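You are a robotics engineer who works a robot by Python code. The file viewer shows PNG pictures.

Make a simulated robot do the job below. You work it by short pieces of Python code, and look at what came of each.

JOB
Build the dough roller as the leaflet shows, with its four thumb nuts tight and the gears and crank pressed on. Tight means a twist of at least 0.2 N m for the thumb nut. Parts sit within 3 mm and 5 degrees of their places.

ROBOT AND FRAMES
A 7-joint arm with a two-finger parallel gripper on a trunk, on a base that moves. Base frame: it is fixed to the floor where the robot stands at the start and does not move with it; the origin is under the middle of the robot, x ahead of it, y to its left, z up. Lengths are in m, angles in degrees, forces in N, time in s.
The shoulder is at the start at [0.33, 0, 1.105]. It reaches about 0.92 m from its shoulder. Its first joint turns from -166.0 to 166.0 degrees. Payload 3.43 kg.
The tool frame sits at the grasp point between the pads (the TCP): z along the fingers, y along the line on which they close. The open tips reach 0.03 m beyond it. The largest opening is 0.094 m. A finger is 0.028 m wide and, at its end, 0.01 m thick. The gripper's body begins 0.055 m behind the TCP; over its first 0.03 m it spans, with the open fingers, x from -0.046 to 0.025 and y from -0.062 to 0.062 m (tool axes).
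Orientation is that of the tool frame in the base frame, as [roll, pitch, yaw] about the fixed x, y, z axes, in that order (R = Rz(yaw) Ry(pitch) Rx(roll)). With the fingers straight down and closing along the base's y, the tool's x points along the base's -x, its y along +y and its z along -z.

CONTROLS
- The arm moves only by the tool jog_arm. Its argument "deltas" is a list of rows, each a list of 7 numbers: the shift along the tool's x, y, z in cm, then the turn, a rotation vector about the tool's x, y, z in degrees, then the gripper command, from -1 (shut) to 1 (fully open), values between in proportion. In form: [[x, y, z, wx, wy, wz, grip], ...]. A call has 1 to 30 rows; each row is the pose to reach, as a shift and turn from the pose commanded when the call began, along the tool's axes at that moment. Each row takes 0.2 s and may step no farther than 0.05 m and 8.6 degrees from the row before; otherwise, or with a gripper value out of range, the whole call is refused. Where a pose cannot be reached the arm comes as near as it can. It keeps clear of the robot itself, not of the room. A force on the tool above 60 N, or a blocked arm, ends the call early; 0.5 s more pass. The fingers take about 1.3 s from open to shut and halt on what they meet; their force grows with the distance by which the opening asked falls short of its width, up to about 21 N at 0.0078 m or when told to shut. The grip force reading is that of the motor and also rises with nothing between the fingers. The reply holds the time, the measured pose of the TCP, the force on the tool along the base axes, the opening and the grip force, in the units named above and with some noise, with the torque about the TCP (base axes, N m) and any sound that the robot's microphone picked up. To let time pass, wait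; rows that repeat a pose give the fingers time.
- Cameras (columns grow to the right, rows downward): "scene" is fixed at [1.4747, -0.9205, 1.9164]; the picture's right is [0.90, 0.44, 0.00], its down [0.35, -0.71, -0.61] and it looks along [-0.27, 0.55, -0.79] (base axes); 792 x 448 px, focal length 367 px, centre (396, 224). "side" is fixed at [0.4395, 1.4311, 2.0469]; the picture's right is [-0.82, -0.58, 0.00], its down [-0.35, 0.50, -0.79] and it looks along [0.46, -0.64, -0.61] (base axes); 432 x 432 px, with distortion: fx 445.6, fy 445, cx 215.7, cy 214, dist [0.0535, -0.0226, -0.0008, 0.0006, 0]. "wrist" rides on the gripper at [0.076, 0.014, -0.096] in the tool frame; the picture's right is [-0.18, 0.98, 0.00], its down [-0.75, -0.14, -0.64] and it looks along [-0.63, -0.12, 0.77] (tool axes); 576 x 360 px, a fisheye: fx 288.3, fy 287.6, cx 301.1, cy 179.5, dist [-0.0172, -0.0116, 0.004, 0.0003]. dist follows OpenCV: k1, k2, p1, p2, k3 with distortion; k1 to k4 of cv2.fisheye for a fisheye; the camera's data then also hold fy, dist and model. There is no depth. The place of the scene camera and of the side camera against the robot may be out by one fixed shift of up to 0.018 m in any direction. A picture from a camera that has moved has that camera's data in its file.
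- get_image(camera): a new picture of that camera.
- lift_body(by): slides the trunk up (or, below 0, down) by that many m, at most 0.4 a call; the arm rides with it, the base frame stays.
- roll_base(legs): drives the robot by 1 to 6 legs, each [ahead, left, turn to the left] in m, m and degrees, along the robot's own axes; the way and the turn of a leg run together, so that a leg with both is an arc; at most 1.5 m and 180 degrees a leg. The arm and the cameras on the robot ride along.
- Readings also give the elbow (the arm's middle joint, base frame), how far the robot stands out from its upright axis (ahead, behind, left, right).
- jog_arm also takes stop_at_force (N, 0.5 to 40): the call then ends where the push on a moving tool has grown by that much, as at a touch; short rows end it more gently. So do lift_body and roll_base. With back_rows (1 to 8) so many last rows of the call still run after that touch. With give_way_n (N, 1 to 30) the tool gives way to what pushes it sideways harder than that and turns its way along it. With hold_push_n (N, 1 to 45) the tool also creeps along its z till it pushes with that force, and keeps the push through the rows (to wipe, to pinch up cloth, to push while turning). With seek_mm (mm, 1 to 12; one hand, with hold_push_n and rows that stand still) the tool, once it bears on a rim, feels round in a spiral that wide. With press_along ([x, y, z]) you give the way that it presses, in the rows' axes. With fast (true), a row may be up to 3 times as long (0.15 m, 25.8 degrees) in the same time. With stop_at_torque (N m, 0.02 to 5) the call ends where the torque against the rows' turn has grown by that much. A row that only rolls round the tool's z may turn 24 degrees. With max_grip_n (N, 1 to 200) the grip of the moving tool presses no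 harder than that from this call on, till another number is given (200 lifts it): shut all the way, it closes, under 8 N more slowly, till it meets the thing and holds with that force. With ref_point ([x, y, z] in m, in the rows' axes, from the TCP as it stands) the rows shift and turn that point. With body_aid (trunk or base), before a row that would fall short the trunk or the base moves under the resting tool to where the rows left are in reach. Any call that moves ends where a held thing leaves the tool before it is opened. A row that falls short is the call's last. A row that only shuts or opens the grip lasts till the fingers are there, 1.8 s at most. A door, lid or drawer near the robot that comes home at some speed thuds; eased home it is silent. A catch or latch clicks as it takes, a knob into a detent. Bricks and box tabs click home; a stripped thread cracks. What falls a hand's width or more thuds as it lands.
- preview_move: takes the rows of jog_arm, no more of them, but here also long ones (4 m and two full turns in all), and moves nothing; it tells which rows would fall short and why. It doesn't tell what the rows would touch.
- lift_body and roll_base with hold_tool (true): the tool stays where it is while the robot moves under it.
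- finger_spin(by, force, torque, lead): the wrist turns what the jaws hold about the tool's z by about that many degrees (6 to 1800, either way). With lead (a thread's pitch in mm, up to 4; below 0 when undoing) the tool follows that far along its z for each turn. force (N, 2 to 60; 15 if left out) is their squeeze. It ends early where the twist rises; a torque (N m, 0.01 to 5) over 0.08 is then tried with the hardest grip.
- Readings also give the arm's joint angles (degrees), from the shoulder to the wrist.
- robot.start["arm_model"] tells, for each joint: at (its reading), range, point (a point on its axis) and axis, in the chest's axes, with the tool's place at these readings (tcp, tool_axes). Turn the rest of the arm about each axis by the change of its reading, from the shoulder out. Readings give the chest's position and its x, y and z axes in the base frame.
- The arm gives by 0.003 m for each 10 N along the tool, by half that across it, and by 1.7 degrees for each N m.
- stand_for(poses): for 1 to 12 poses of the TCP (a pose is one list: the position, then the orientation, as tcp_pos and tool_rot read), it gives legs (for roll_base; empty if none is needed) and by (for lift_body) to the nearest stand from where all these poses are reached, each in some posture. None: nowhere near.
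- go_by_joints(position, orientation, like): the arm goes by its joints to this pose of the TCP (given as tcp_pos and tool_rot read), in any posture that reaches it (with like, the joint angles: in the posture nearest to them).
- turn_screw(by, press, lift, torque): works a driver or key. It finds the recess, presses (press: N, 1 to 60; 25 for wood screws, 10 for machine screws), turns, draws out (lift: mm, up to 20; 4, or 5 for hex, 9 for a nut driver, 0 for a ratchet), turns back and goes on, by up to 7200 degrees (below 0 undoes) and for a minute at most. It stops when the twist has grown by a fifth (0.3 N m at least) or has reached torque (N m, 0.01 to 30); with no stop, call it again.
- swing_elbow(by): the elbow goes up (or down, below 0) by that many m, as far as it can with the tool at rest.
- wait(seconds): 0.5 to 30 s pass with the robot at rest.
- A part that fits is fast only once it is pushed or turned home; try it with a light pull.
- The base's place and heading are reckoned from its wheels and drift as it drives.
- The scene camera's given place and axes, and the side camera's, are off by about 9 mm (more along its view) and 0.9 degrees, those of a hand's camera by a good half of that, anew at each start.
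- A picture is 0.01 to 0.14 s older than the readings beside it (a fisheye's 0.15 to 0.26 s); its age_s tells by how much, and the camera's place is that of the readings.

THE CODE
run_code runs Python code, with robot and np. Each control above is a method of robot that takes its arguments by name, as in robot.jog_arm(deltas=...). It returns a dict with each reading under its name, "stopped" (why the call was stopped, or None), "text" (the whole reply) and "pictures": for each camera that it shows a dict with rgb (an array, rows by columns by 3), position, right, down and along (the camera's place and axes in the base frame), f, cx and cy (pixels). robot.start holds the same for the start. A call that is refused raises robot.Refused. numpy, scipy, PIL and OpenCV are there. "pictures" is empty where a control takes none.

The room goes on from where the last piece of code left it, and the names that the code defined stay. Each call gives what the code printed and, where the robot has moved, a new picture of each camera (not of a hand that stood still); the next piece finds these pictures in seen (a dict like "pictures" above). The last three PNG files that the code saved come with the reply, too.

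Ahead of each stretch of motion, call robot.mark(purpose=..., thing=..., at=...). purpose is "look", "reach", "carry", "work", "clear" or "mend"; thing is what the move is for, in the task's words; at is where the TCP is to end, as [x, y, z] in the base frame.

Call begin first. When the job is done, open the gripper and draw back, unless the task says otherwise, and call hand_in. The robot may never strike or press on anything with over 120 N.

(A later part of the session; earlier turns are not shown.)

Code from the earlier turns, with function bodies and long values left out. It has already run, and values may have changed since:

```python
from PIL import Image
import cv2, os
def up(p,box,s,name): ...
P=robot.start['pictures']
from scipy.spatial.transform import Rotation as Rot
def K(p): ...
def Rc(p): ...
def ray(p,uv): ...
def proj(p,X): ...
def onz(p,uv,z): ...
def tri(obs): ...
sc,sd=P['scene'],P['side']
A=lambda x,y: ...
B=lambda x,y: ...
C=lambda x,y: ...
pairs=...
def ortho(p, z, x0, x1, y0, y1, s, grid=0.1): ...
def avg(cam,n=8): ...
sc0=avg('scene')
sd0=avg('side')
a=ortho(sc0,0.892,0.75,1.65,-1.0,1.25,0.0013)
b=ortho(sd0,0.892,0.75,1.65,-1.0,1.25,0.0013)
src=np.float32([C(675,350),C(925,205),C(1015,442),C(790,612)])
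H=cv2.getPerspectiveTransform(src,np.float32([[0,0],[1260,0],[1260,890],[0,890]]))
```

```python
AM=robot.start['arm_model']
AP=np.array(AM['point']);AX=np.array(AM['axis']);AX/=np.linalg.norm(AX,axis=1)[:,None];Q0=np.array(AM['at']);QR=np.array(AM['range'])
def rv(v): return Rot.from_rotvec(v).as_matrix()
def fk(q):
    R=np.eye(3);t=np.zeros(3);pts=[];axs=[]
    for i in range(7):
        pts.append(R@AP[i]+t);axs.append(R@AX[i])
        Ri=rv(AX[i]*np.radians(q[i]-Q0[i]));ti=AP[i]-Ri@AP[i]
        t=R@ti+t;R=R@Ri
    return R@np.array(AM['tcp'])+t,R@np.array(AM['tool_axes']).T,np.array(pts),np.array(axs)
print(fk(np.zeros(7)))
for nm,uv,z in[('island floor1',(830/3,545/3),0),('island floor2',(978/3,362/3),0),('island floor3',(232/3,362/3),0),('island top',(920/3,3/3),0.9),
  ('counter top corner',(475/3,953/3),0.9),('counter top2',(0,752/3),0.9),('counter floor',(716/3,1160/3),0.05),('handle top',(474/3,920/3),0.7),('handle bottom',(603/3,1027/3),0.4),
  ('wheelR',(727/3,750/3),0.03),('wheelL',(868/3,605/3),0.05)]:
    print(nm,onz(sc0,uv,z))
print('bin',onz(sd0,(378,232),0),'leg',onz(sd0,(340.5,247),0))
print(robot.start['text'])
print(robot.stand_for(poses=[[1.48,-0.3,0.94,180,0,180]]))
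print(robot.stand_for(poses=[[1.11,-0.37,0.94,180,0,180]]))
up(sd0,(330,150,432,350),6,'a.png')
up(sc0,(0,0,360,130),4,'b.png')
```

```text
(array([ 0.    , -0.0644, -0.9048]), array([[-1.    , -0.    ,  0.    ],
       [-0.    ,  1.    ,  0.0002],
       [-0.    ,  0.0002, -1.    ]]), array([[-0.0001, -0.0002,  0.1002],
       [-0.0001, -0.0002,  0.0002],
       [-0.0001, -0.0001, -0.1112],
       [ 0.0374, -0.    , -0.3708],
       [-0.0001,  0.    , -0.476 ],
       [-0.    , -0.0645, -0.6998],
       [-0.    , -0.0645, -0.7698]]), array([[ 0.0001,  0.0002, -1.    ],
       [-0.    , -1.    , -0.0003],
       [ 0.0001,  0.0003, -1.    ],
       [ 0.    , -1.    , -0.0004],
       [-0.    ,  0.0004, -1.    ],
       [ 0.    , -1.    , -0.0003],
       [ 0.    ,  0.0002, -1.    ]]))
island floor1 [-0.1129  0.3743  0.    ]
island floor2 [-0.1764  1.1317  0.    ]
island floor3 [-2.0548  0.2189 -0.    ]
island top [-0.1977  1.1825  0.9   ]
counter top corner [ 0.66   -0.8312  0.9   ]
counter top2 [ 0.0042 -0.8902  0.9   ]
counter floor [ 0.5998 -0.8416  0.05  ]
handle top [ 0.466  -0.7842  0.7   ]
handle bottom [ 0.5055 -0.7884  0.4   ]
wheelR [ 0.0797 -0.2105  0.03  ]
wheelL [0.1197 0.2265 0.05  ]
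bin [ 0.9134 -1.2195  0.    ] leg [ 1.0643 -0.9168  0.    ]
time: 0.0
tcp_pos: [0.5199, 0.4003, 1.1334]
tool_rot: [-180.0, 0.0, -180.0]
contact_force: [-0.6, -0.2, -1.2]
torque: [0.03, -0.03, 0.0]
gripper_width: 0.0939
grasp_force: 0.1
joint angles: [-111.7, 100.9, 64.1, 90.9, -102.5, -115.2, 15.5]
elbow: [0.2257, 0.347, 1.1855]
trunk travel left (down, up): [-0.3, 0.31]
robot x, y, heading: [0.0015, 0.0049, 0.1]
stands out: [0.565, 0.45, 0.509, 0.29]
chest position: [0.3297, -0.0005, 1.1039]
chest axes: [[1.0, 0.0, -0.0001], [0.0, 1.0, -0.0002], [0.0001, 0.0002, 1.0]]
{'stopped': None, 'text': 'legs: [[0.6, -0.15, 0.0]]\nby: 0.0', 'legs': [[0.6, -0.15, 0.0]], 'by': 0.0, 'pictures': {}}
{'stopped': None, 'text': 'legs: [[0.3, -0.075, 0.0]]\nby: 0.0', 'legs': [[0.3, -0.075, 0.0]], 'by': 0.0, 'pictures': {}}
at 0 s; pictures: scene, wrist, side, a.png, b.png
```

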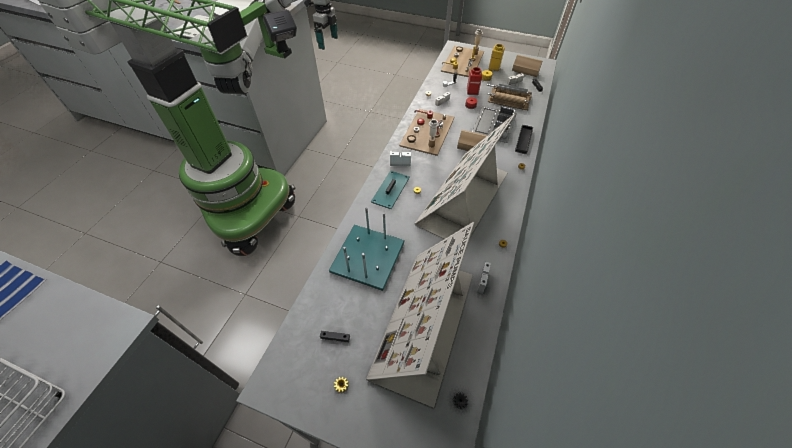

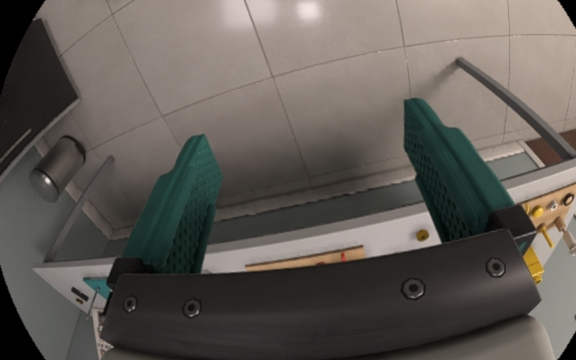

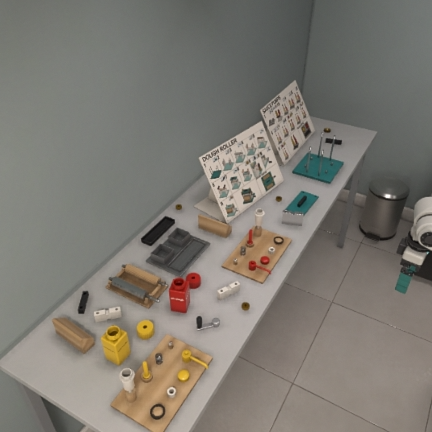

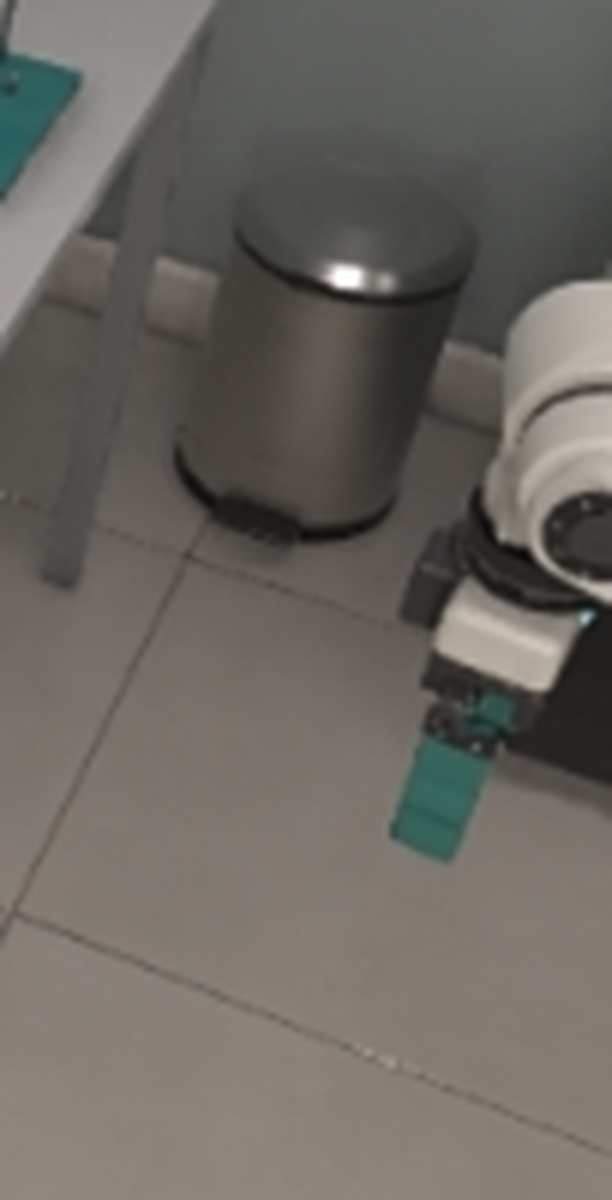

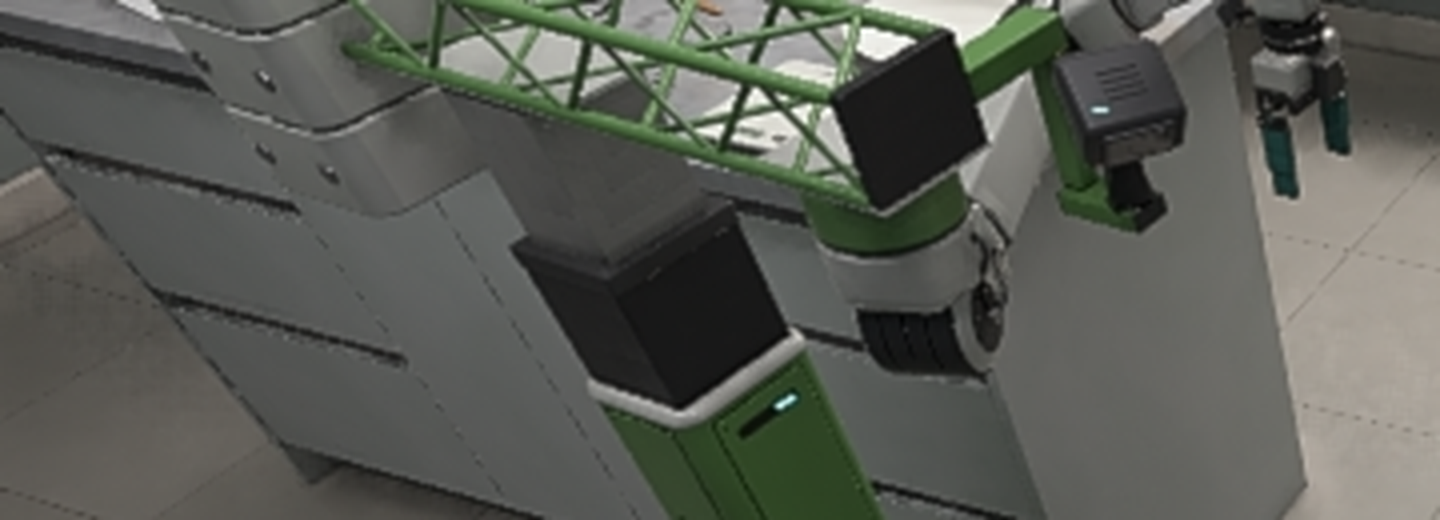

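```python
from scipy.spatial.transform import Slerp
S={'r':robot.start}
def rpy2R(a): return Rot.from_euler('xyz',a,degrees=True).as_matrix()
def R2rpy(R): return Rot.from_matrix(R).as_euler('xyz',degrees=True)
def Rz(a): return rv([0,0,np.radians(a)])
def Ry(a): return rv([0,np.radians(a),0])
def Rx(a): return rv([np.radians(a),0,0])
RD=rpy2R([180,0,180])
def down(yaw=0,tilt=0,roll=0):
    # yaw about base z; tilt>0 swings the fingers ahead (away from the camera side)
    return Rz(yaw)@Ry(-tilt)@Rx(roll)@RD
def cur(): r=S['r']; return np.array(r['tcp_pos'],float),rpy2R(r['tool_rot'])
def show(r):
    print('t=%.1f'%r['time'],'tcp',np.array(r['tcp_pos']),'rot',r['tool_rot'],'F',r['contact_force'],'T',r['torque'],'w',r['gripper_width'],'gf',r['grasp_force'],'| stop:',r['stopped'])
    print('   q',r['joint angles'],'elbow',r['elbow'],'base',r['robot x, y, heading'],'chest',r['chest position'])
    known=('time','tcp_pos','tool_rot','contact_force','torque','gripper_width','grasp_force','joint angles','elbow','trunk travel','robot x','stands out','chest')
    for l in r['text'].split('\n'):
        if l.strip() and not l.startswith(known): print('   >>',l)
def upd(r,quiet=False):
    if 'tcp_pos' in r: S['r']=r
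    if not quiet: show(r)
    return r
def ik(q,p,R,chest,it=60,pref=None):
    q=np.array(q,float)
    for i in range(it):
        t,Rt,pts,axs=fk(q)
        e=np.r_[p-chest-t,0.3*Rot.from_matrix(R@Rt.T).as_rotvec()]
        J=np.array([np.r_[np.cross(axs[k],t-pts[k]),0.3*axs[k]] for k in range(7)]).T
        Jp=J.T@np.linalg.inv(J@J.T+1e-5*np.eye(6))
        mid=QR.mean(1);half=(QR[:,1]-QR[:,0])/2
        g=-((q-mid)/half)**5*0.05
        dq=Jp@e+(np.eye(7)-Jp@J)@g
        q=np.clip(q+np.degrees(np.clip(dq,-.2,.2)),QR[:,0],QR[:,1])
    t,Rt,pts,axs=fk(q)
    return q,np.linalg.norm(p-chest-t),np.degrees(np.linalg.norm(Rot.from_matrix(R@Rt.T).as_rotvec())),pts+chest
def path(wps,start=None,v=0.04,w=7.5,blend=0.04,ease=True):
    """wps: list of (pos,R,grip). Rounded, evenly timed list of poses."""
    p0,R0=start[:2] if start else cur()
    g0=start[2] if start else S.get('g',1.0)
    Ps=[np.array(p0,float)];Rs=[R0];Gs=[g0]
    for p,R,g in wps:
        Ps.append(np.array(p,float));Rs.append(Rs[-1] if R is None else R);Gs.append(Gs[-1] if g is None else g)
    n=len(Ps)-1
    ang=[np.degrees(np.linalg.norm(Rot.from_matrix(Rs[i+1]@Rs[i].T).as_rotvec())) for i in range(n)]
    L=[np.linalg.norm(Ps[i+1]-Ps[i]) for i in range(n)]
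    T=[max(L[i]/v,ang[i]/w,1e-3) for i in range(n)]
    def at(i,s):
        return Ps[i]+(Ps[i+1]-Ps[i])*s, rv(Rot.from_matrix(Rs[i+1]@Rs[i].T).as_rotvec()*s)@Rs[i], Gs[i]+(Gs[i+1]-Gs[i])*s
    cum=np.r_[0,np.cumsum(T)]
    bl=blend if hasattr(blend,'__len__') else [blend]*(n-1)
    def mix(a,b,s): return a[0]+(b[0]-a[0])*s, rv(Rot.from_matrix(b[1]@a[1].T).as_rotvec()*s)@a[1], a[2]+(b[2]-a[2])*s
    def ev(t):
        i=min(max(np.searchsorted(cum,t,side='right')-1,0),n-1)
        for c in (i,i+1):
            if 0<c<n and bl[c-1]>0:
                a=min(0.5,bl[c-1]/max(L[c-1],1e-6))*T[c-1]; b=min(0.5,bl[c-1]/max(L[c],1e-6))*T[c]
                if cum[c]-a<=t<=cum[c]+b:
                    s=(t-cum[c]+a)/(a+b) 
                    s=(t-cum[c]+a)/a/2 if t<cum[c] else .5+(t-cum[c])/b/2
                    A_=at(c-1,1-a/T[c-1]);M=at(c,0);B_=at(c,b/T[c])
                    return mix(mix(A_,M,s),mix(M,B_,s),s)
        return at(i,(t-cum[i])/T[i])
    tot=cum[-1]
    if ease and tot>1.2:
        N=int(np.ceil(tot+1.3)); sp=np.ones(N); sp[0]=.55; sp[-1]=.35
        if N>3: sp[-2]=.75
        ts=np.cumsum(sp); ts=ts/ts[-1]*tot
    else:
        N=max(1,int(np.ceil(tot))); ts=np.arange(1,N+1)/N*tot
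    return [ev(min(t,tot-1e-12)) for t in ts]
def rows(poses,start=None):
    p0,R0=start[:2] if start else cur()
    return [list(np.r_[R0.T@(p-p0)*100,np.degrees(Rot.from_matrix(R0.T@R).as_rotvec()),np.clip(g,-1,1)].astype(float)) for p,R,g in poses]
def sim(poses,q=None,chest=None,every=3):
    q=np.array(S['r']['joint angles']) if q is None else q
    chest=np.array(S['r']['chest position']) if chest is None else chest
    for i,(p,R,g) in enumerate(poses):
        q,e,ea,pts=ik(q,p,R,chest,it=12)
        if i%every==0 or i==len(poses)-1 or e>0.002: print(i,p,np.round(q),'err %.3f %.1f'%(e,ea),'elbow',pts[3].round(2))
    return q
def go(wps,v=0.04,w=7.5,blend=0.04,hold=0,quiet=False,check=True,**kw):
    ps=path(wps,v=v,w=w,blend=blend)
    ps+= [ps[-1]]*hold
    while ps:
        k=len(ps) if len(ps)<=30 else int(np.ceil(len(ps)/np.ceil(len(ps)/30)))
        ch,ps=ps[:k],ps[k:]
        rw=rows(ch)
        if check:
            pv=robot.preview_move(deltas=rw)
            S['pv']=pv
            if not pv_ok(pv): print('PREVIEW:',pv['text']); return None
        r=robot.jog_arm(deltas=rw,**kw); S['g']=ch[-1][2]; upd(r,quiet)
        if r['stopped']: break
    return r
def gw(w): return float(np.clip(w/0.094*2-1,-1,1))
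print(down(0,37))
chest=np.array([0.33+0.42,-0.05,1.405])
st=(np.array([0.52+0.42,0.35,1.433]),RD,1)
ps=path([([1.19,0.06,1.14],down(-4.5,40),1)],start=st)
q=sim(ps,q=Q0,chest=chest)
pv=robot.preview_move(deltas=rows(ps,st)); print(pv)
```

```text
[[-0.7986  0.      0.6018]
 [ 0.      1.      0.    ]
 [-0.6018  0.     -0.7986]]
0 [0.9509 0.3374 1.4203] [-113.  103.   68.   94. -106. -108.   14.] err 0.000 0.0 elbow [0.64 0.29 1.5 ]
3 [1.0102 0.2686 1.3508] [-111.   98.   73.  109. -104.  -92.    0.] err 0.000 0.0 elbow [0.65 0.3  1.47]
6 [1.0694 0.1998 1.2813] [-105.   91.   78.  120.  -92.  -80.  -13.] err 0.000 0.0 elbow [0.69 0.32 1.42]
9 [1.1287 0.1311 1.2118] [-96.  83.  86. 125. -73. -71. -27.] err 0.000 0.0 elbow [0.75 0.32 1.36]
12 [1.1831 0.068  1.1481] [-86.  73.  92. 125. -52. -66. -37.] err 0.000 0.0 elbow [0.81 0.3  1.3 ]
13 [1.19 0.06 1.14] [-85.  71.  93. 125. -50. -66. -38.] err 0.000 0.0 elbow [0.82 0.3  1.29]
{'stopped': None, 'text': 'every row is in reach', 'every row is in reach': '', 'pictures': {}}
at 0 s; pictures: scene, wrist, side
```

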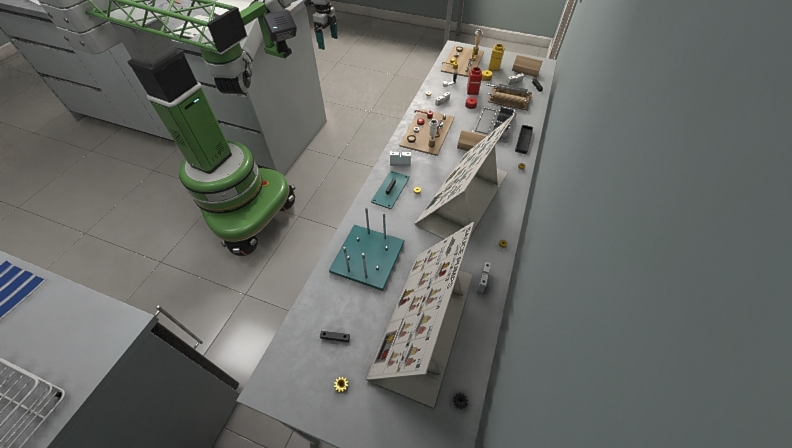

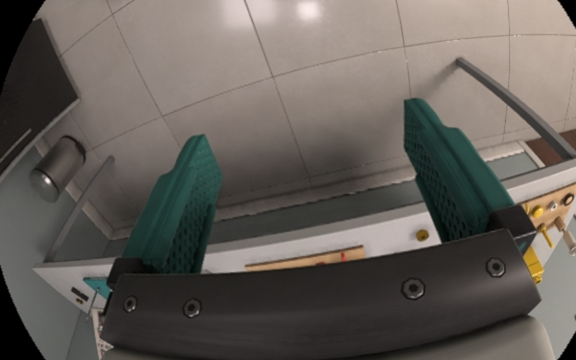

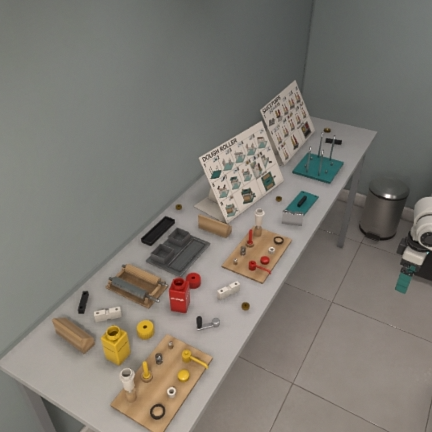

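```python
def pv_ok(pv): return pv['text'].startswith('every row is in reach')
CT=np.array([0.076,0.014,-0.096])
W={}
def snap(name,n=4,cam='wrist'):
    ps=[];rs=[]
    for i in range(n):
        r=robot.get_image(camera=cam); ps.append(r['pictures'][cam]); rs.append(r)
    p=dict(ps[-1]); p['rgb']=np.mean([q['rgb'].astype(float) for q in ps],0).round().astype(np.uint8)
    for k in('position','right','down','along'): p[k]=np.mean([q[k] for q in ps],0)
    p['tcp'],p['R']=cur(); p['base']=S['r']['robot x, y, heading']; p['w']=S['r']['gripper_width']
    W[name]=p; return p
def leafview(p,s=3.2,name='b.png'):
    tl=np.array([1.374,0.227,1.149]);tr=np.array([1.341,-0.194,1.147]);br=np.array([1.192,-0.179,0.894])
    u=(tr-tl)/np.linalg.norm(tr-tl); v=br-tr; v-=u*(u@v); v/=np.linalg.norm(v)
    U,V=np.meshgrid(np.arange(-15,435,1/s)/1000,np.arange(-15,310,1/s)/1000)
    X=tl+U[...,None]*u+V[...,None]*v
    uv=proj(p,X.reshape(-1,3)).reshape(U.shape+(2,)).astype(np.float32)
    im=cv2.remap(p['rgb'],uv[...,0],uv[...,1],cv2.INTER_LANCZOS4)
    if name: Image.fromarray(im).save(name)
    return im
robot.mark(purpose='look',thing='leaflet',at=[1.215,0.09,1.15])
upd(robot.lift_body(by=0.29))
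upd(robot.roll_base(legs=[[0.42,-0.12,0]]))
snap('over0')
r=go([([1.215,0.09,1.15],down(-4.5,43),1)])
p=snap('leaf1',8)
up(W['over0'],(0,0,576,300),2.5,'a.png')
leafview(p)
print(robot.get_image(camera='wrist').keys())
```

```text
t=4.5 tcp [0.5188 0.3998 1.423 ] rot [-180.0, 0.0, -180.0] F [0.0, 0.0, 0.2] T [-0.04, -0.01, 0.02] w 0.0939 gf 0.0 | stop: None
   q [-111.7, 101.0, 64.1, 90.9, -102.6, -115.2, 15.4] elbow [0.2282, 0.3477, 1.482] base [0.0015, 0.0049, 0.1] chest [0.3302, -0.0003, 1.3938]
t=8.2 tcp [0.9391 0.2818 1.4222] rot [179.9, 0.0, 179.9] F [0.7, -0.3, 0.4] T [0.0, 0.02, 0.0] w 0.0939 gf 0.0 | stop: None
   q [-111.6, 101.1, 64.1, 90.7, -102.6, -115.2, 15.5] elbow [0.6483, 0.2292, 1.4804] base [0.4173, -0.1116, -0.2] chest [0.7489, -0.1185, 1.3933]
t=11.1 tcp [1.2135 0.0876 1.1501] rot [-179.6, 43.0, 175.8] F [-0.1, 0.3, -1.2] T [0.01, 0.02, 0.01] w 0.0939 gf 0.0 | stop: None
   q [-92.3, 70.8, 88.5, 112.9, -61.0, -57.1, -17.6] elbow [0.7736, 0.2332, 1.2761] base [0.417, -0.1115, -0.2] chest [0.7481, -0.1175, 1.3968]
   >> joints allow a turn about the tool's z of: [50.0, -190.0]
dict_keys(['stopped', 'text', 'taken', 'pictures'])
at 11 s; pictures: scene, wrist, side, a.png, b.png
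```

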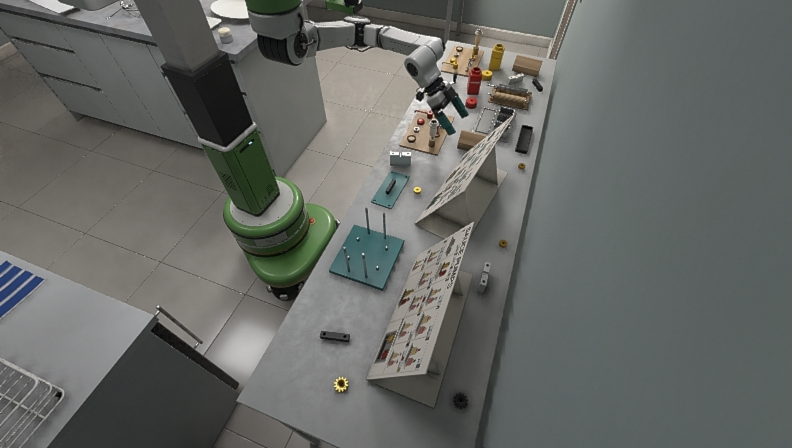

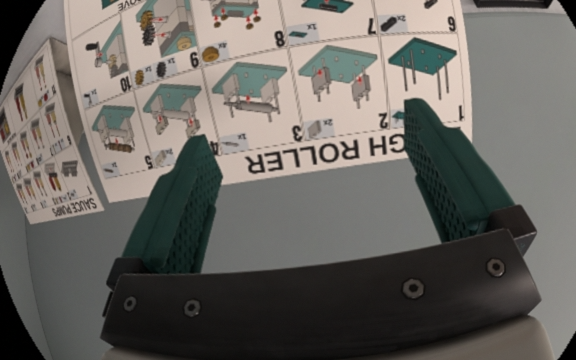

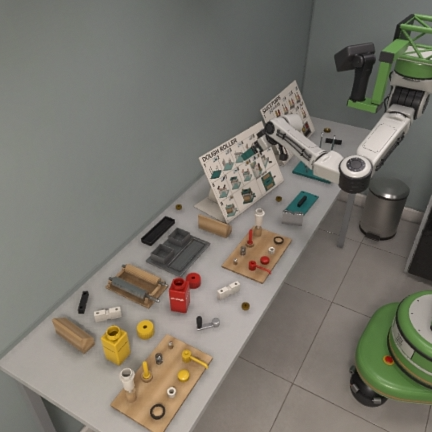

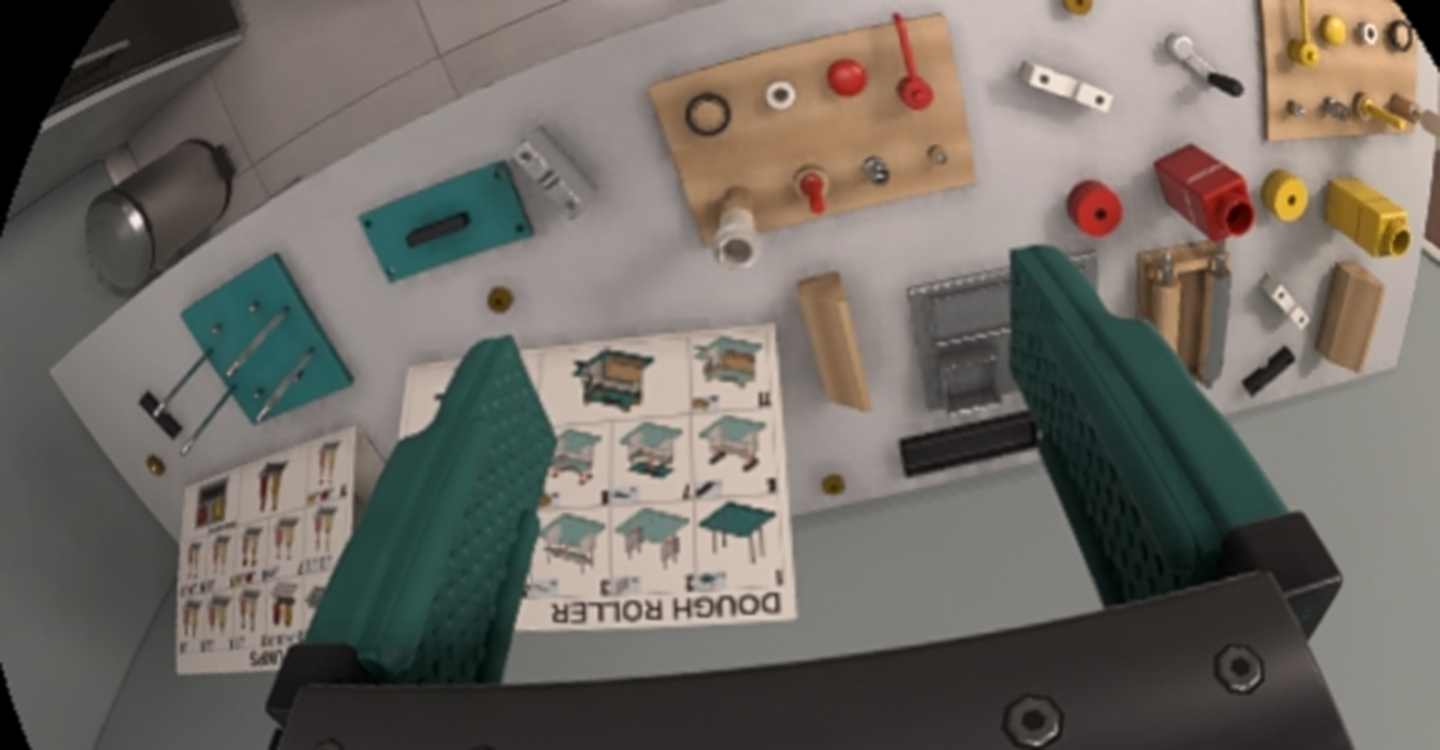

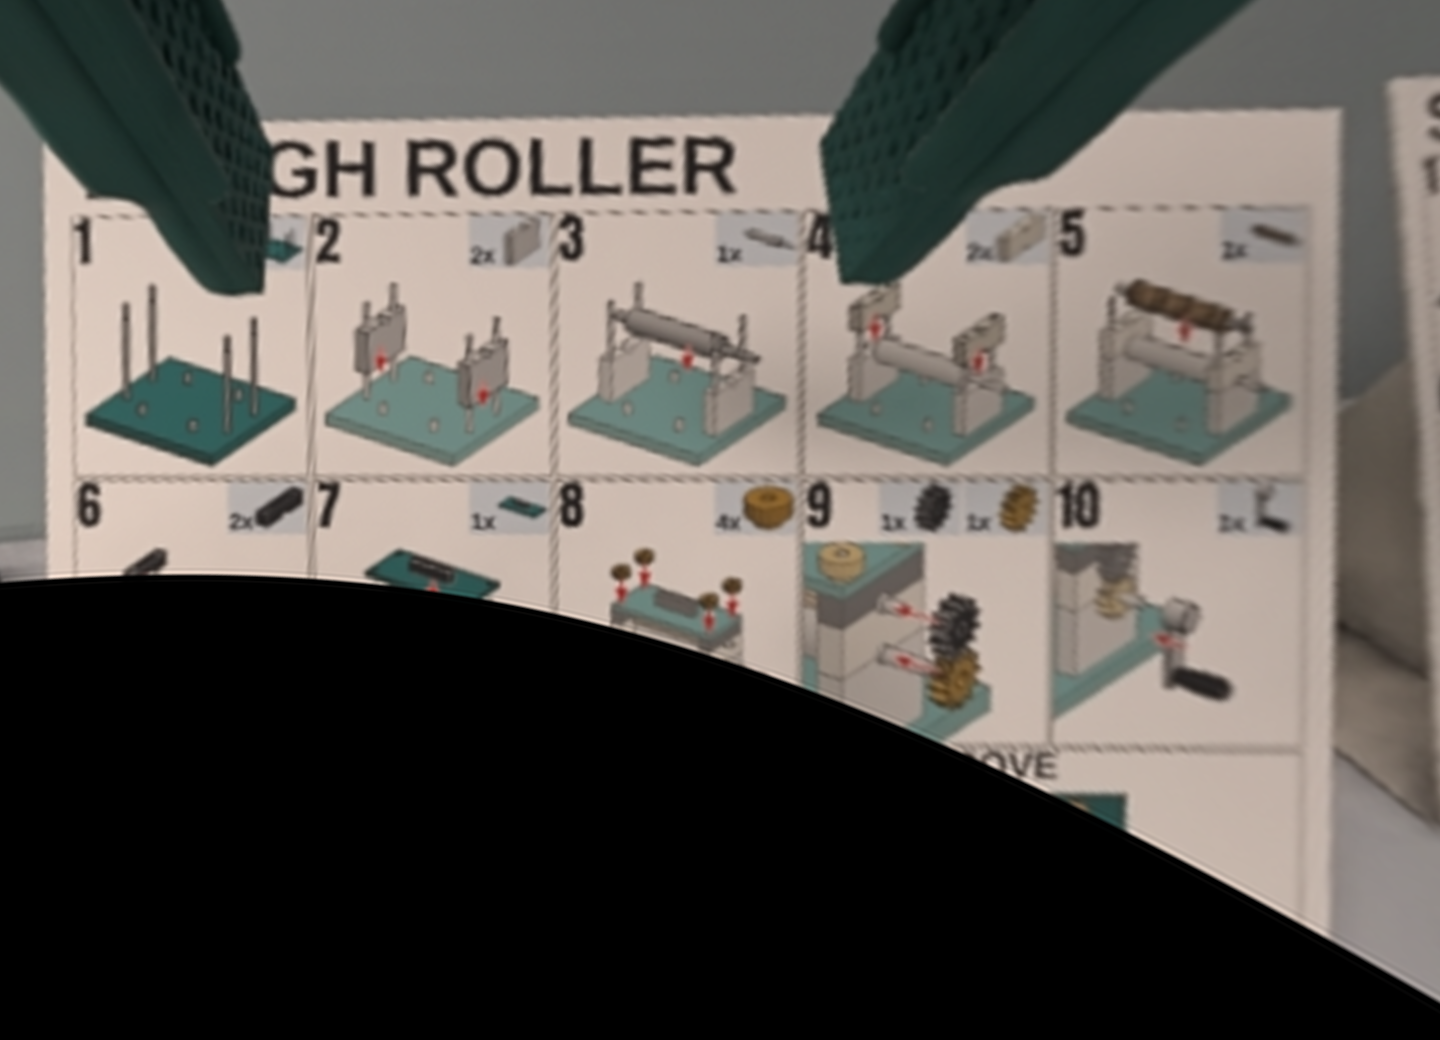

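```python
robot.mark(purpose='look',thing='leaflet',at=[1.175,0.03,1.035])
r=go([([1.175,0.03,1.035],down(-10,36),1)])
p=snap('leaf2',8)
im=leafview(p,s=3.6,name=None)
Image.fromarray(im[430:]).save('a.png')
im=leafview(W['leaf1'],s=5,name=None)
Image.fromarray(im[300:780,480:2080]).save('b.png')
```

```text
t=12.7 tcp [1.1764 0.0321 1.0352] rot [-180.0, 35.9, 169.8] F [1.1, -0.2, 0.7] T [0.0, -0.02, -0.01] w 0.0939 gf 0.0 | stop: None
   q [-93.0, 64.4, 101.9, 114.0, -52.2, -55.6, -16.7] elbow [0.7715, 0.2131, 1.2286] base [0.417, -0.1115, -0.2] chest [0.7475, -0.1191, 1.3957]
   >> joints allow a turn about the tool's z of: [60.0, -200.0]
at 13 s; pictures: scene, wrist, side, a.png, b.png
```

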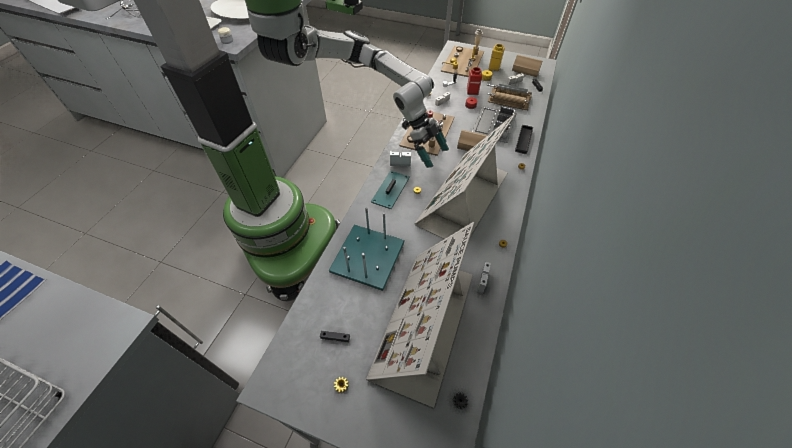

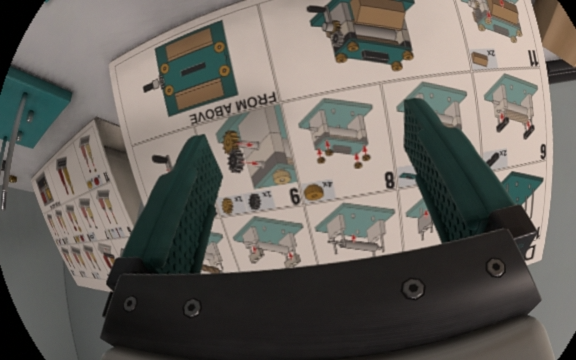

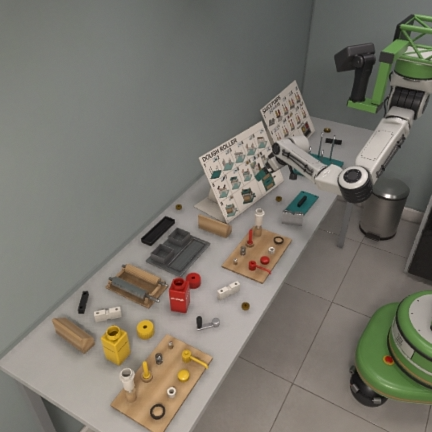

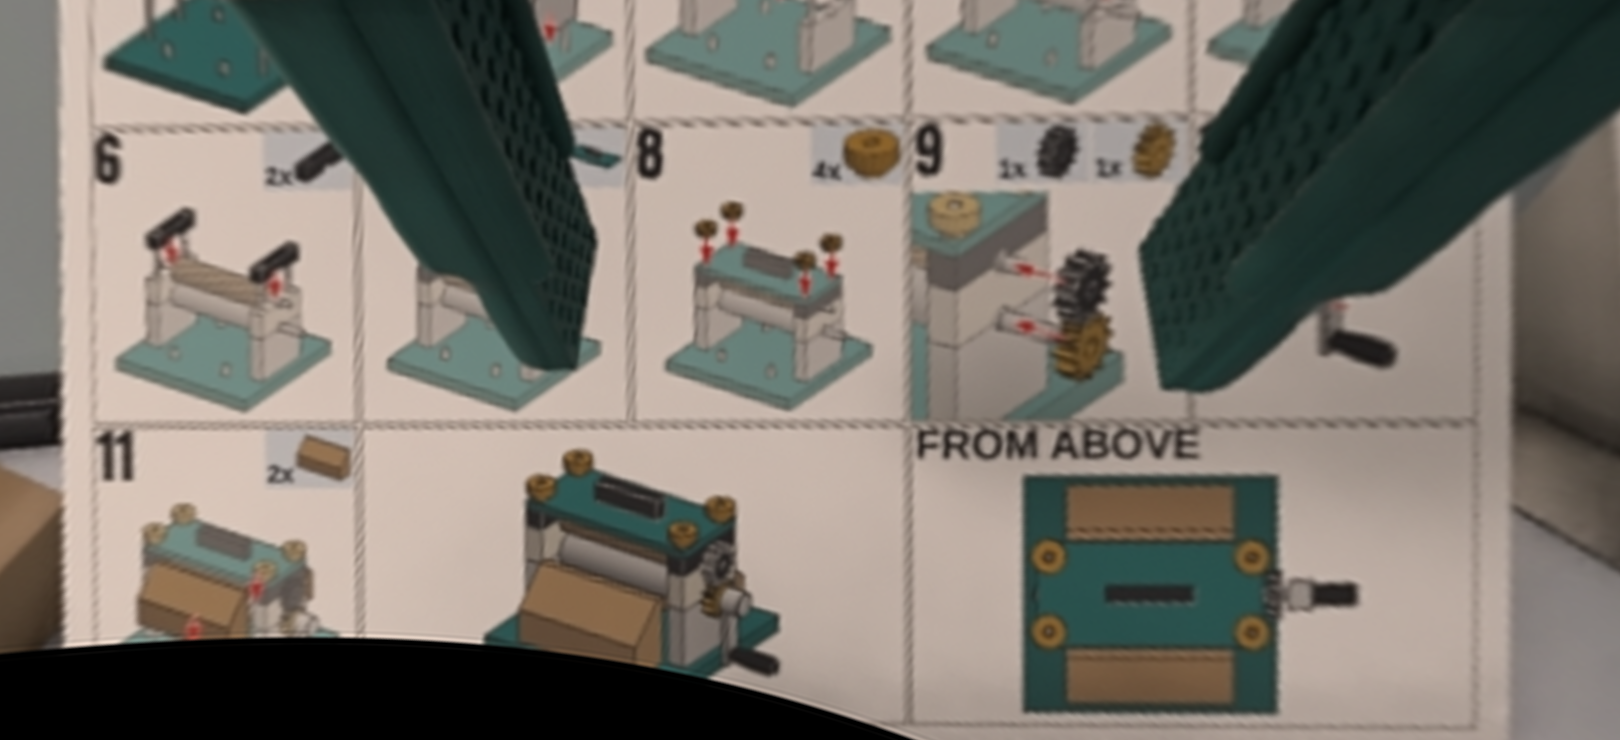

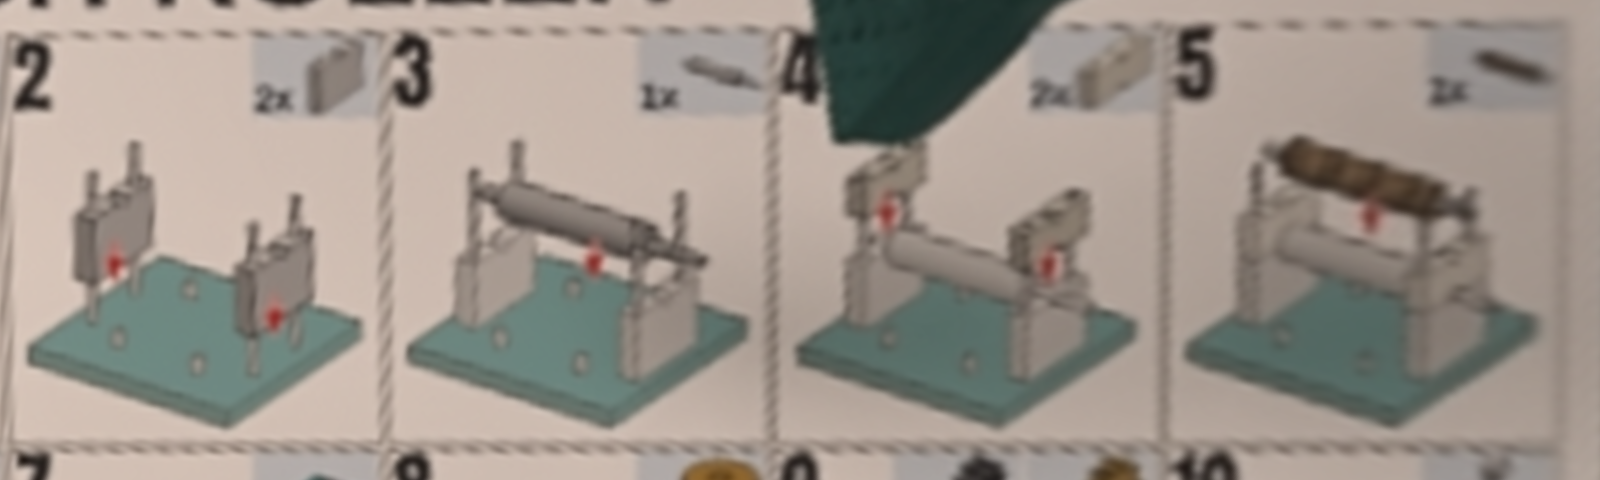

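```python
im=leafview(W['leaf2'],s=8,name=None)
a=im[1930:2550,1000:1800]; b=im[1930:2550,2200:3100]
Image.fromarray(np.hstack([a,b])).save('a.png')
a=im[1230:1900,2000:2700]
im1=leafview(W['leaf1'],s=8,name=None)
b=im1[1190:1860,2000:3300]
Image.fromarray(np.hstack([b,a])).resize((1600,536),Image.LANCZOS).save('b.png')
```

```text
at 13 s; pictures: a.png, b.png
```

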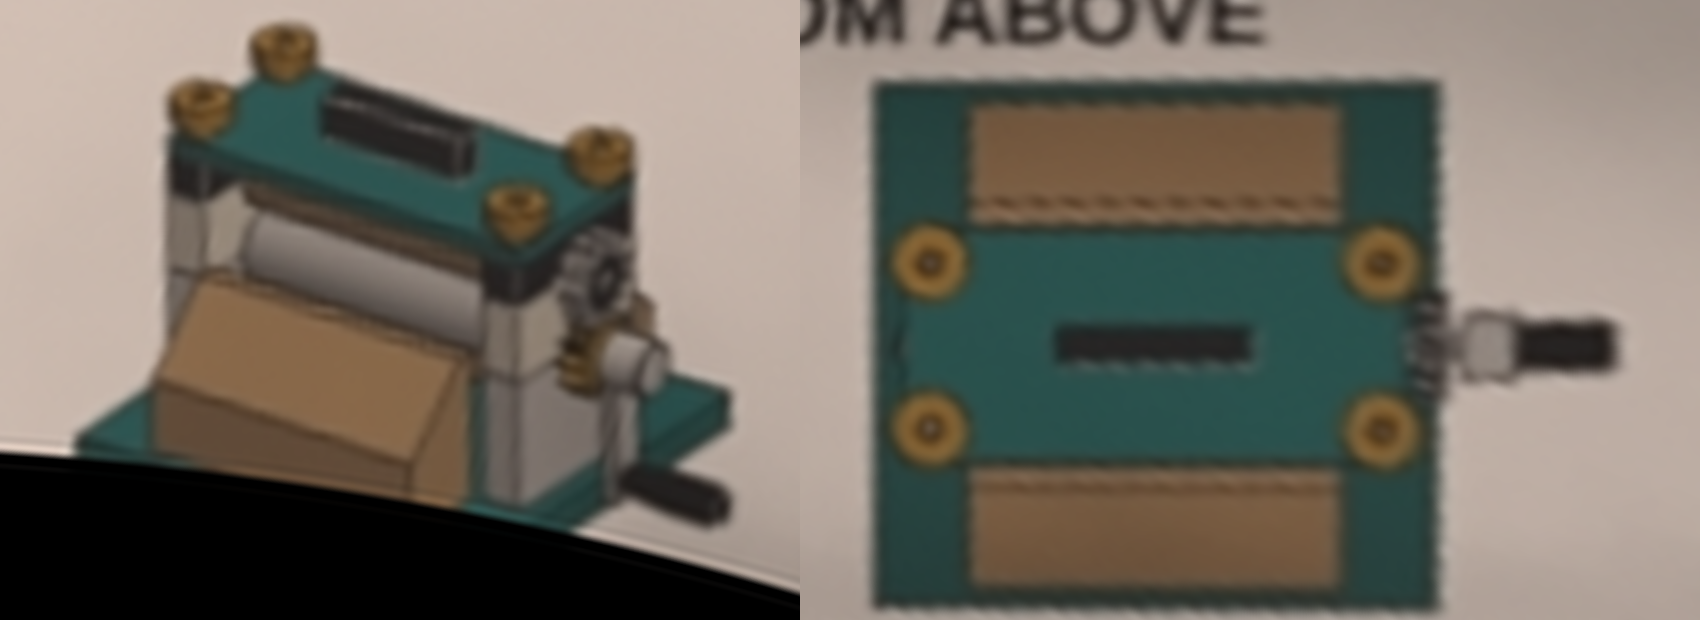

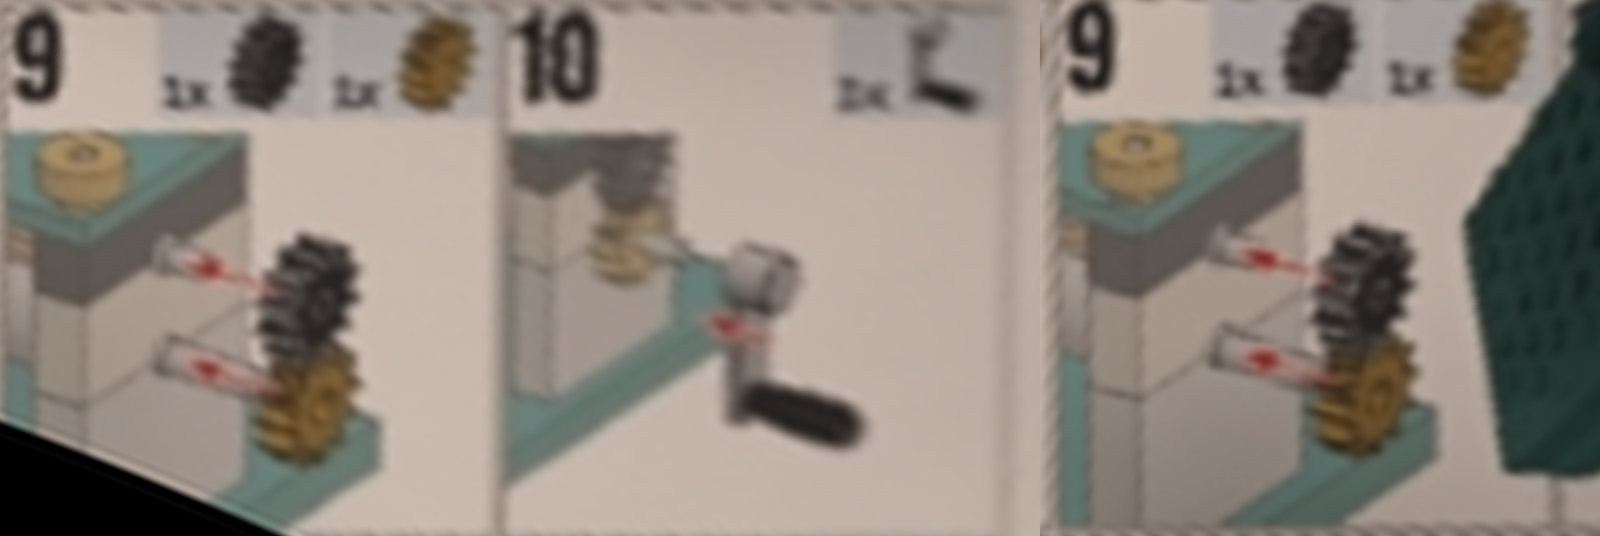

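```python
def crop(p,box,s,name=None,step=10,gain=1.0,pts=None,gamma=1.0):
    x0,y0,x1,y1=[int(round(b)) for b in box]
    U,V=np.meshgrid(x0+np.arange(int((x1-x0)*s))/s,y0+np.arange(int((y1-y0)*s))/s)
    im=cv2.remap(p['rgb'],U.astype(np.float32),V.astype(np.float32),cv2.INTER_LANCZOS4)
    im=np.clip((im/255.)**gamma*255*gain,0,255).astype(np.uint8)
    if step:
        for x in range(-(-x0//step)*step,x1,step):
            c=int((x-x0)*s); cv2.line(im,(c,0),(c,6),(255,0,0),1); cv2.putText(im,str(x),(c-10,17),0,.35,(255,0,0),1)
        for y in range(-(-y0//step)*step,y1,step):
            c=int((y-y0)*s); cv2.line(im,(0,c),(6,c),(255,0,0),1); cv2.putText(im,str(y),(8,c+4),0,.35,(255,0,0),1)
    if pts is not None:
        for u,v in np.reshape(pts,(-1,2)):
            if np.isfinite(u) and abs(u)<3000 and abs(v)<3000: cv2.circle(im,(int(round((u-x0)*s*8)),int(round((v-y0)*s*8))),10,(255,0,255),-1,cv2.LINE_AA,3)
    if name: Image.fromarray(im).save(name)
    return im
def hcat(ims,name,vert=False):
    if vert:
        w=max(i.shape[1] for i in ims); im=np.vstack([np.pad(i,((0,4),(0,w-i.shape[1]),(0,0))) for i in ims])
    else:
        h=max(i.shape[0] for i in ims); im=np.hstack([np.pad(i,((0,h-i.shape[0]),(0,4),(0,0))) for i in ims])
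    if name: Image.fromarray(im).save(name)
    return im
ps=[robot.get_image(camera='wrist')['pictures']['wrist'] for i in range(6)]
for q in ps: print(q['position'],q['along'],q['right'],q['age_s'])
for n in W:
    p=W[n]; print(n,p['R'].T@(p['position']-p['tcp']),(p['R'].T@Rc(p)).T.round(4).tolist())
hcat([crop(W['over0'],(195,40,250,100),10),crop(sc0,(380,140,420,175),16)],'a.png')
hcat([crop(W['over0'],(60,90,150,190),7),crop(sc0,(325,200,410,295),7)],'b.png')
```

```text
[1.0624 0.0661 1.0692] [ 0.9245 -0.2862 -0.252 ] [0.3206 0.9411 0.1073] 0.201
[1.0624 0.0661 1.0692] [ 0.9245 -0.2862 -0.252 ] [0.3206 0.9411 0.1073] 0.201
[1.0624 0.0661 1.0692] [ 0.9245 -0.2862 -0.252 ] [0.3206 0.9411 0.1073] 0.201
[1.0624 0.0661 1.0692] [ 0.9245 -0.2862 -0.252 ] [0.3206 0.9411 0.1073] 0.201
[1.0624 0.0661 1.0692] [ 0.9245 -0.2862 -0.252 ] [0.3206 0.9411 0.1073] 0.201
[1.0624 0.0661 1.0692] [ 0.9245 -0.2862 -0.252 ] [0.3206 0.9411 0.1073] 0.201
over0 [ 0.0758  0.0127 -0.0977] [[-0.186, 0.9825, 0.0029], [-0.7542, -0.141, -0.6412], [-0.6297, -0.1214, 0.7673]]
leaf1 [ 0.0743  0.0157 -0.096 ] [[-0.1842, 0.9829, -0.0011], [-0.7533, -0.1419, -0.6423], [-0.6314, -0.1175, 0.7665]]
leaf2 [ 0.0758  0.0133 -0.0969] [[-0.1835, 0.983, 0.0004], [-0.7544, -0.1406, -0.6412], [-0.6303, -0.118, 0.7674]]
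at 13 s; pictures: a.png, b.png
```

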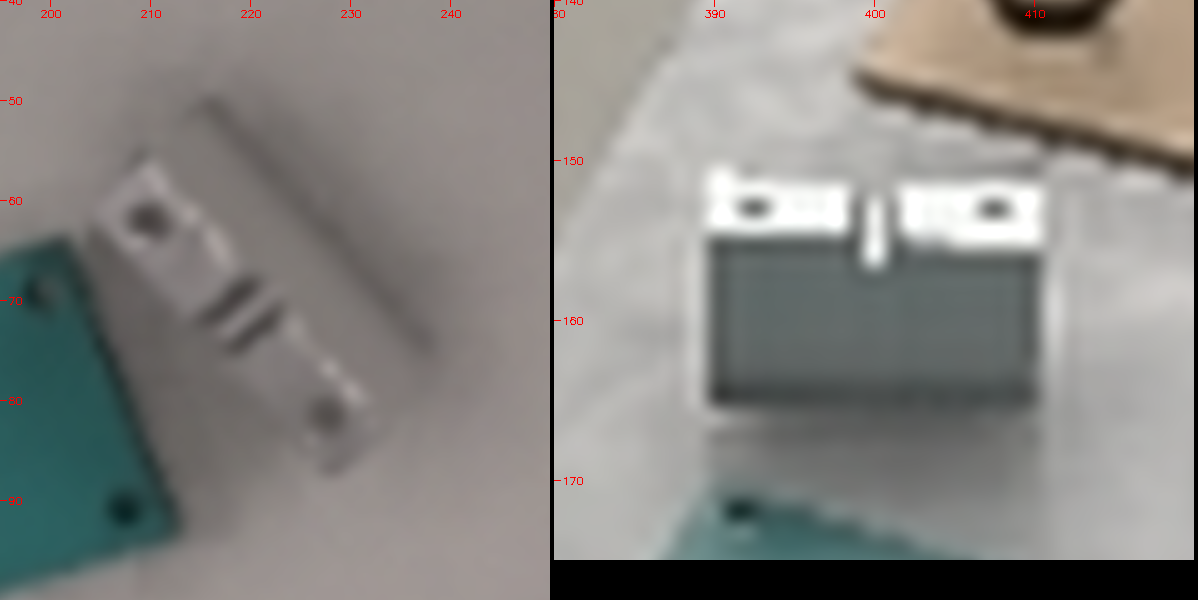

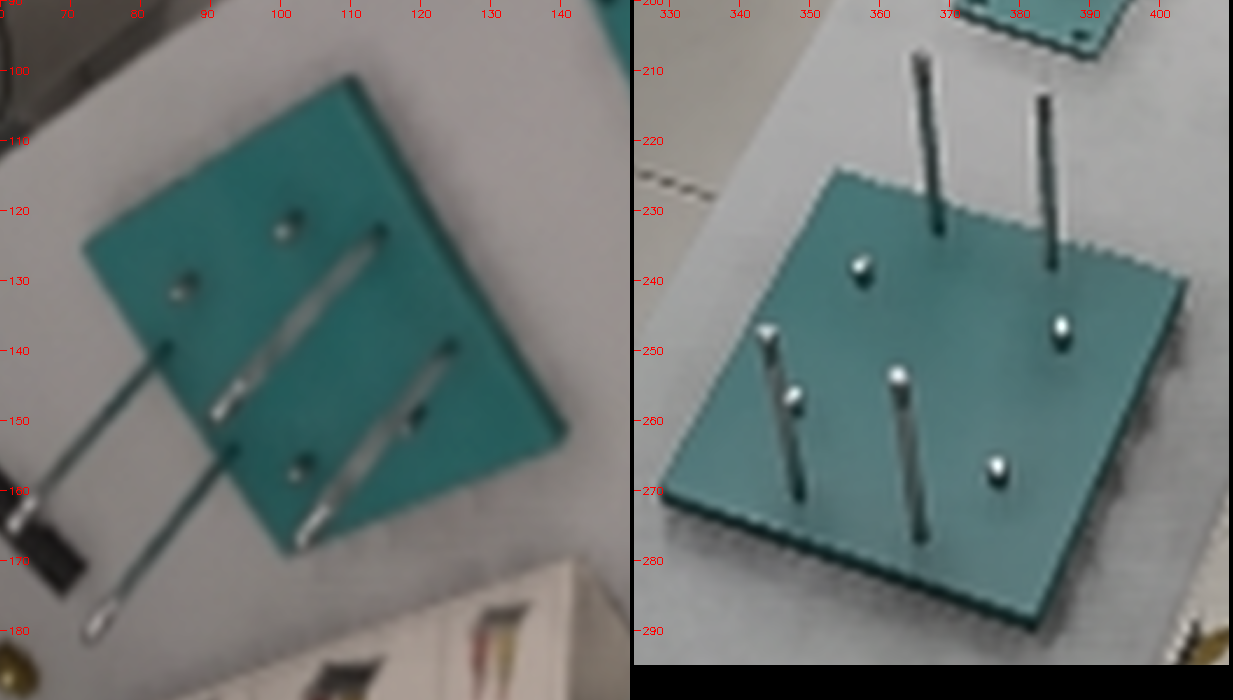

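```python
az=np.radians(10.6); el=np.radians(39.96)
def camN():
    r=np.array([-np.sin(az),np.cos(az),0]); a=np.array([-np.cos(az)*np.sin(el),-np.sin(az)*np.sin(el),np.cos(el)]); d=np.cross(a,r)
    return np.array([r,d,a]).T
RN=camN(); print(RN.T)
TN=np.array([0.0762,0.0143,-0.0962])
def orth(M): u,s,vt=np.linalg.svd(M); return u@vt
def toolpose(p):
    R=orth(Rc(p))@RN.T
    return p['position']-R@TN,R
for n in W: 
    t,R=toolpose(W[n]); print(n,t,R2rpy(R),W[n]['tcp'])
t,R=toolpose(P['wrist']);print(t,R2rpy(R))
def cur():
    p=robot.get_image(camera='wrist')['pictures']['wrist']
    return toolpose(p)
for a,b in [((209.8,62),(392.6,153)),((227.6,81.3),(407.4,153.1)),((199,69.3),(391.6,171.8)),((110.3,100.8),(354,224.3)),((72,125),(328.8,270)),((139,152),(404,240)),((101.3,169.5),(382.7,288)),
   ((114.3,123),(368.3,233)),((124.4,139.5),(384.6,238)),((83.8,139.4),(348.5,271)),((93,154.3),(365.8,277))]:
    print(*tri([(W['over0'],a),(sc0,b)]))
```

```text
[[-0.184   0.9829  0.    ]
 [-0.7534 -0.141  -0.6423]
 [-0.6313 -0.1181  0.7665]]
over0 [0.9393 0.2798 1.4236] [-179.9516   -0.1017  179.7797] [0.9391 0.2818 1.4222]
leaf1 [1.2152 0.089  1.1513] [-179.6766   43.0082  175.7771] [1.2135 0.0876 1.1501]
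leaf2 [1.1761 0.0311 1.0358] [-179.9748   35.8197  169.8313] [1.1764 0.0321 1.0352]
[0.5194 0.4008 1.1331] [179.9643   0.0063 179.9952]
[0.9824 0.0714 0.9365] [array([-1.3, -1.3]), array([ 1.1, -0. ])]
[1.0355 0.0965 0.9371] [array([-1.4, -1.4]), array([ 1.1, -0.1])]
[1.0027 0.0208 0.8867] [array([-1.2, -1.2]), array([ 1.1, -0. ])]
[ 1.001  -0.273   0.8864] [array([-1.4, -1.1]), array([1.5, 0.2])]
[ 1.0215 -0.4727  0.8913] [array([-0.9, -0.6]), array([1.2, 0.2])]
[ 1.1853 -0.2591  0.8882] [array([-0.3, -0.3]), array([ 0.4, -0. ])]
[ 1.2069 -0.454   0.8923] [array([-0.9, -0.7]), array([1.4, 0. ])]
[ 1.0669 -0.2893  0.8945] [array([-1.1, -0.9]), array([1.3, 0.1])]
[ 1.1267 -0.2834  0.8946] [array([-1.1, -0.9]), array([1.3, 0. ])]
[ 1.0818 -0.4496  0.895 ] [array([-0.9, -0.7]), array([1.3, 0.1])]
[ 1.1421 -0.445   0.8962] [array([-0.9, -0.7]), array([1.3, 0.1])]
at 13 s; pictures: none, as the robot has not moved
```

```python
robot.mark(purpose='reach',thing='first side block',at=[1.009,0.084,0.952])
r=go([([1.07,0.06,1.05],down(10,12),gw(0.07)),([1.009,0.084,1.02],down(25),gw(0.055))],hold=1)
p=snap('b1h',6)
crop(p,(150,0,450,200),5,'a.png',step=20);
```

```text
t=15.5 tcp [1.0084 0.0837 1.0196] rot [179.8, 0.2, -154.9] F [0.9, 0.0, -0.7] T [-0.02, 0.0, -0.04] w 0.0546 gf 0.0 | stop: None
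   q [-102.6, 68.8, 104.8, 119.3, -64.1, -88.3, -45.2] elbow [0.7124, 0.2221, 1.2516] base [0.417, -0.1115, -0.2] chest [0.7478, -0.1193, 1.3945]
   >> joints allow a turn about the tool's z of: [140.0, -140.0]
at 16 s; pictures: scene, wrist, side, a.png
```

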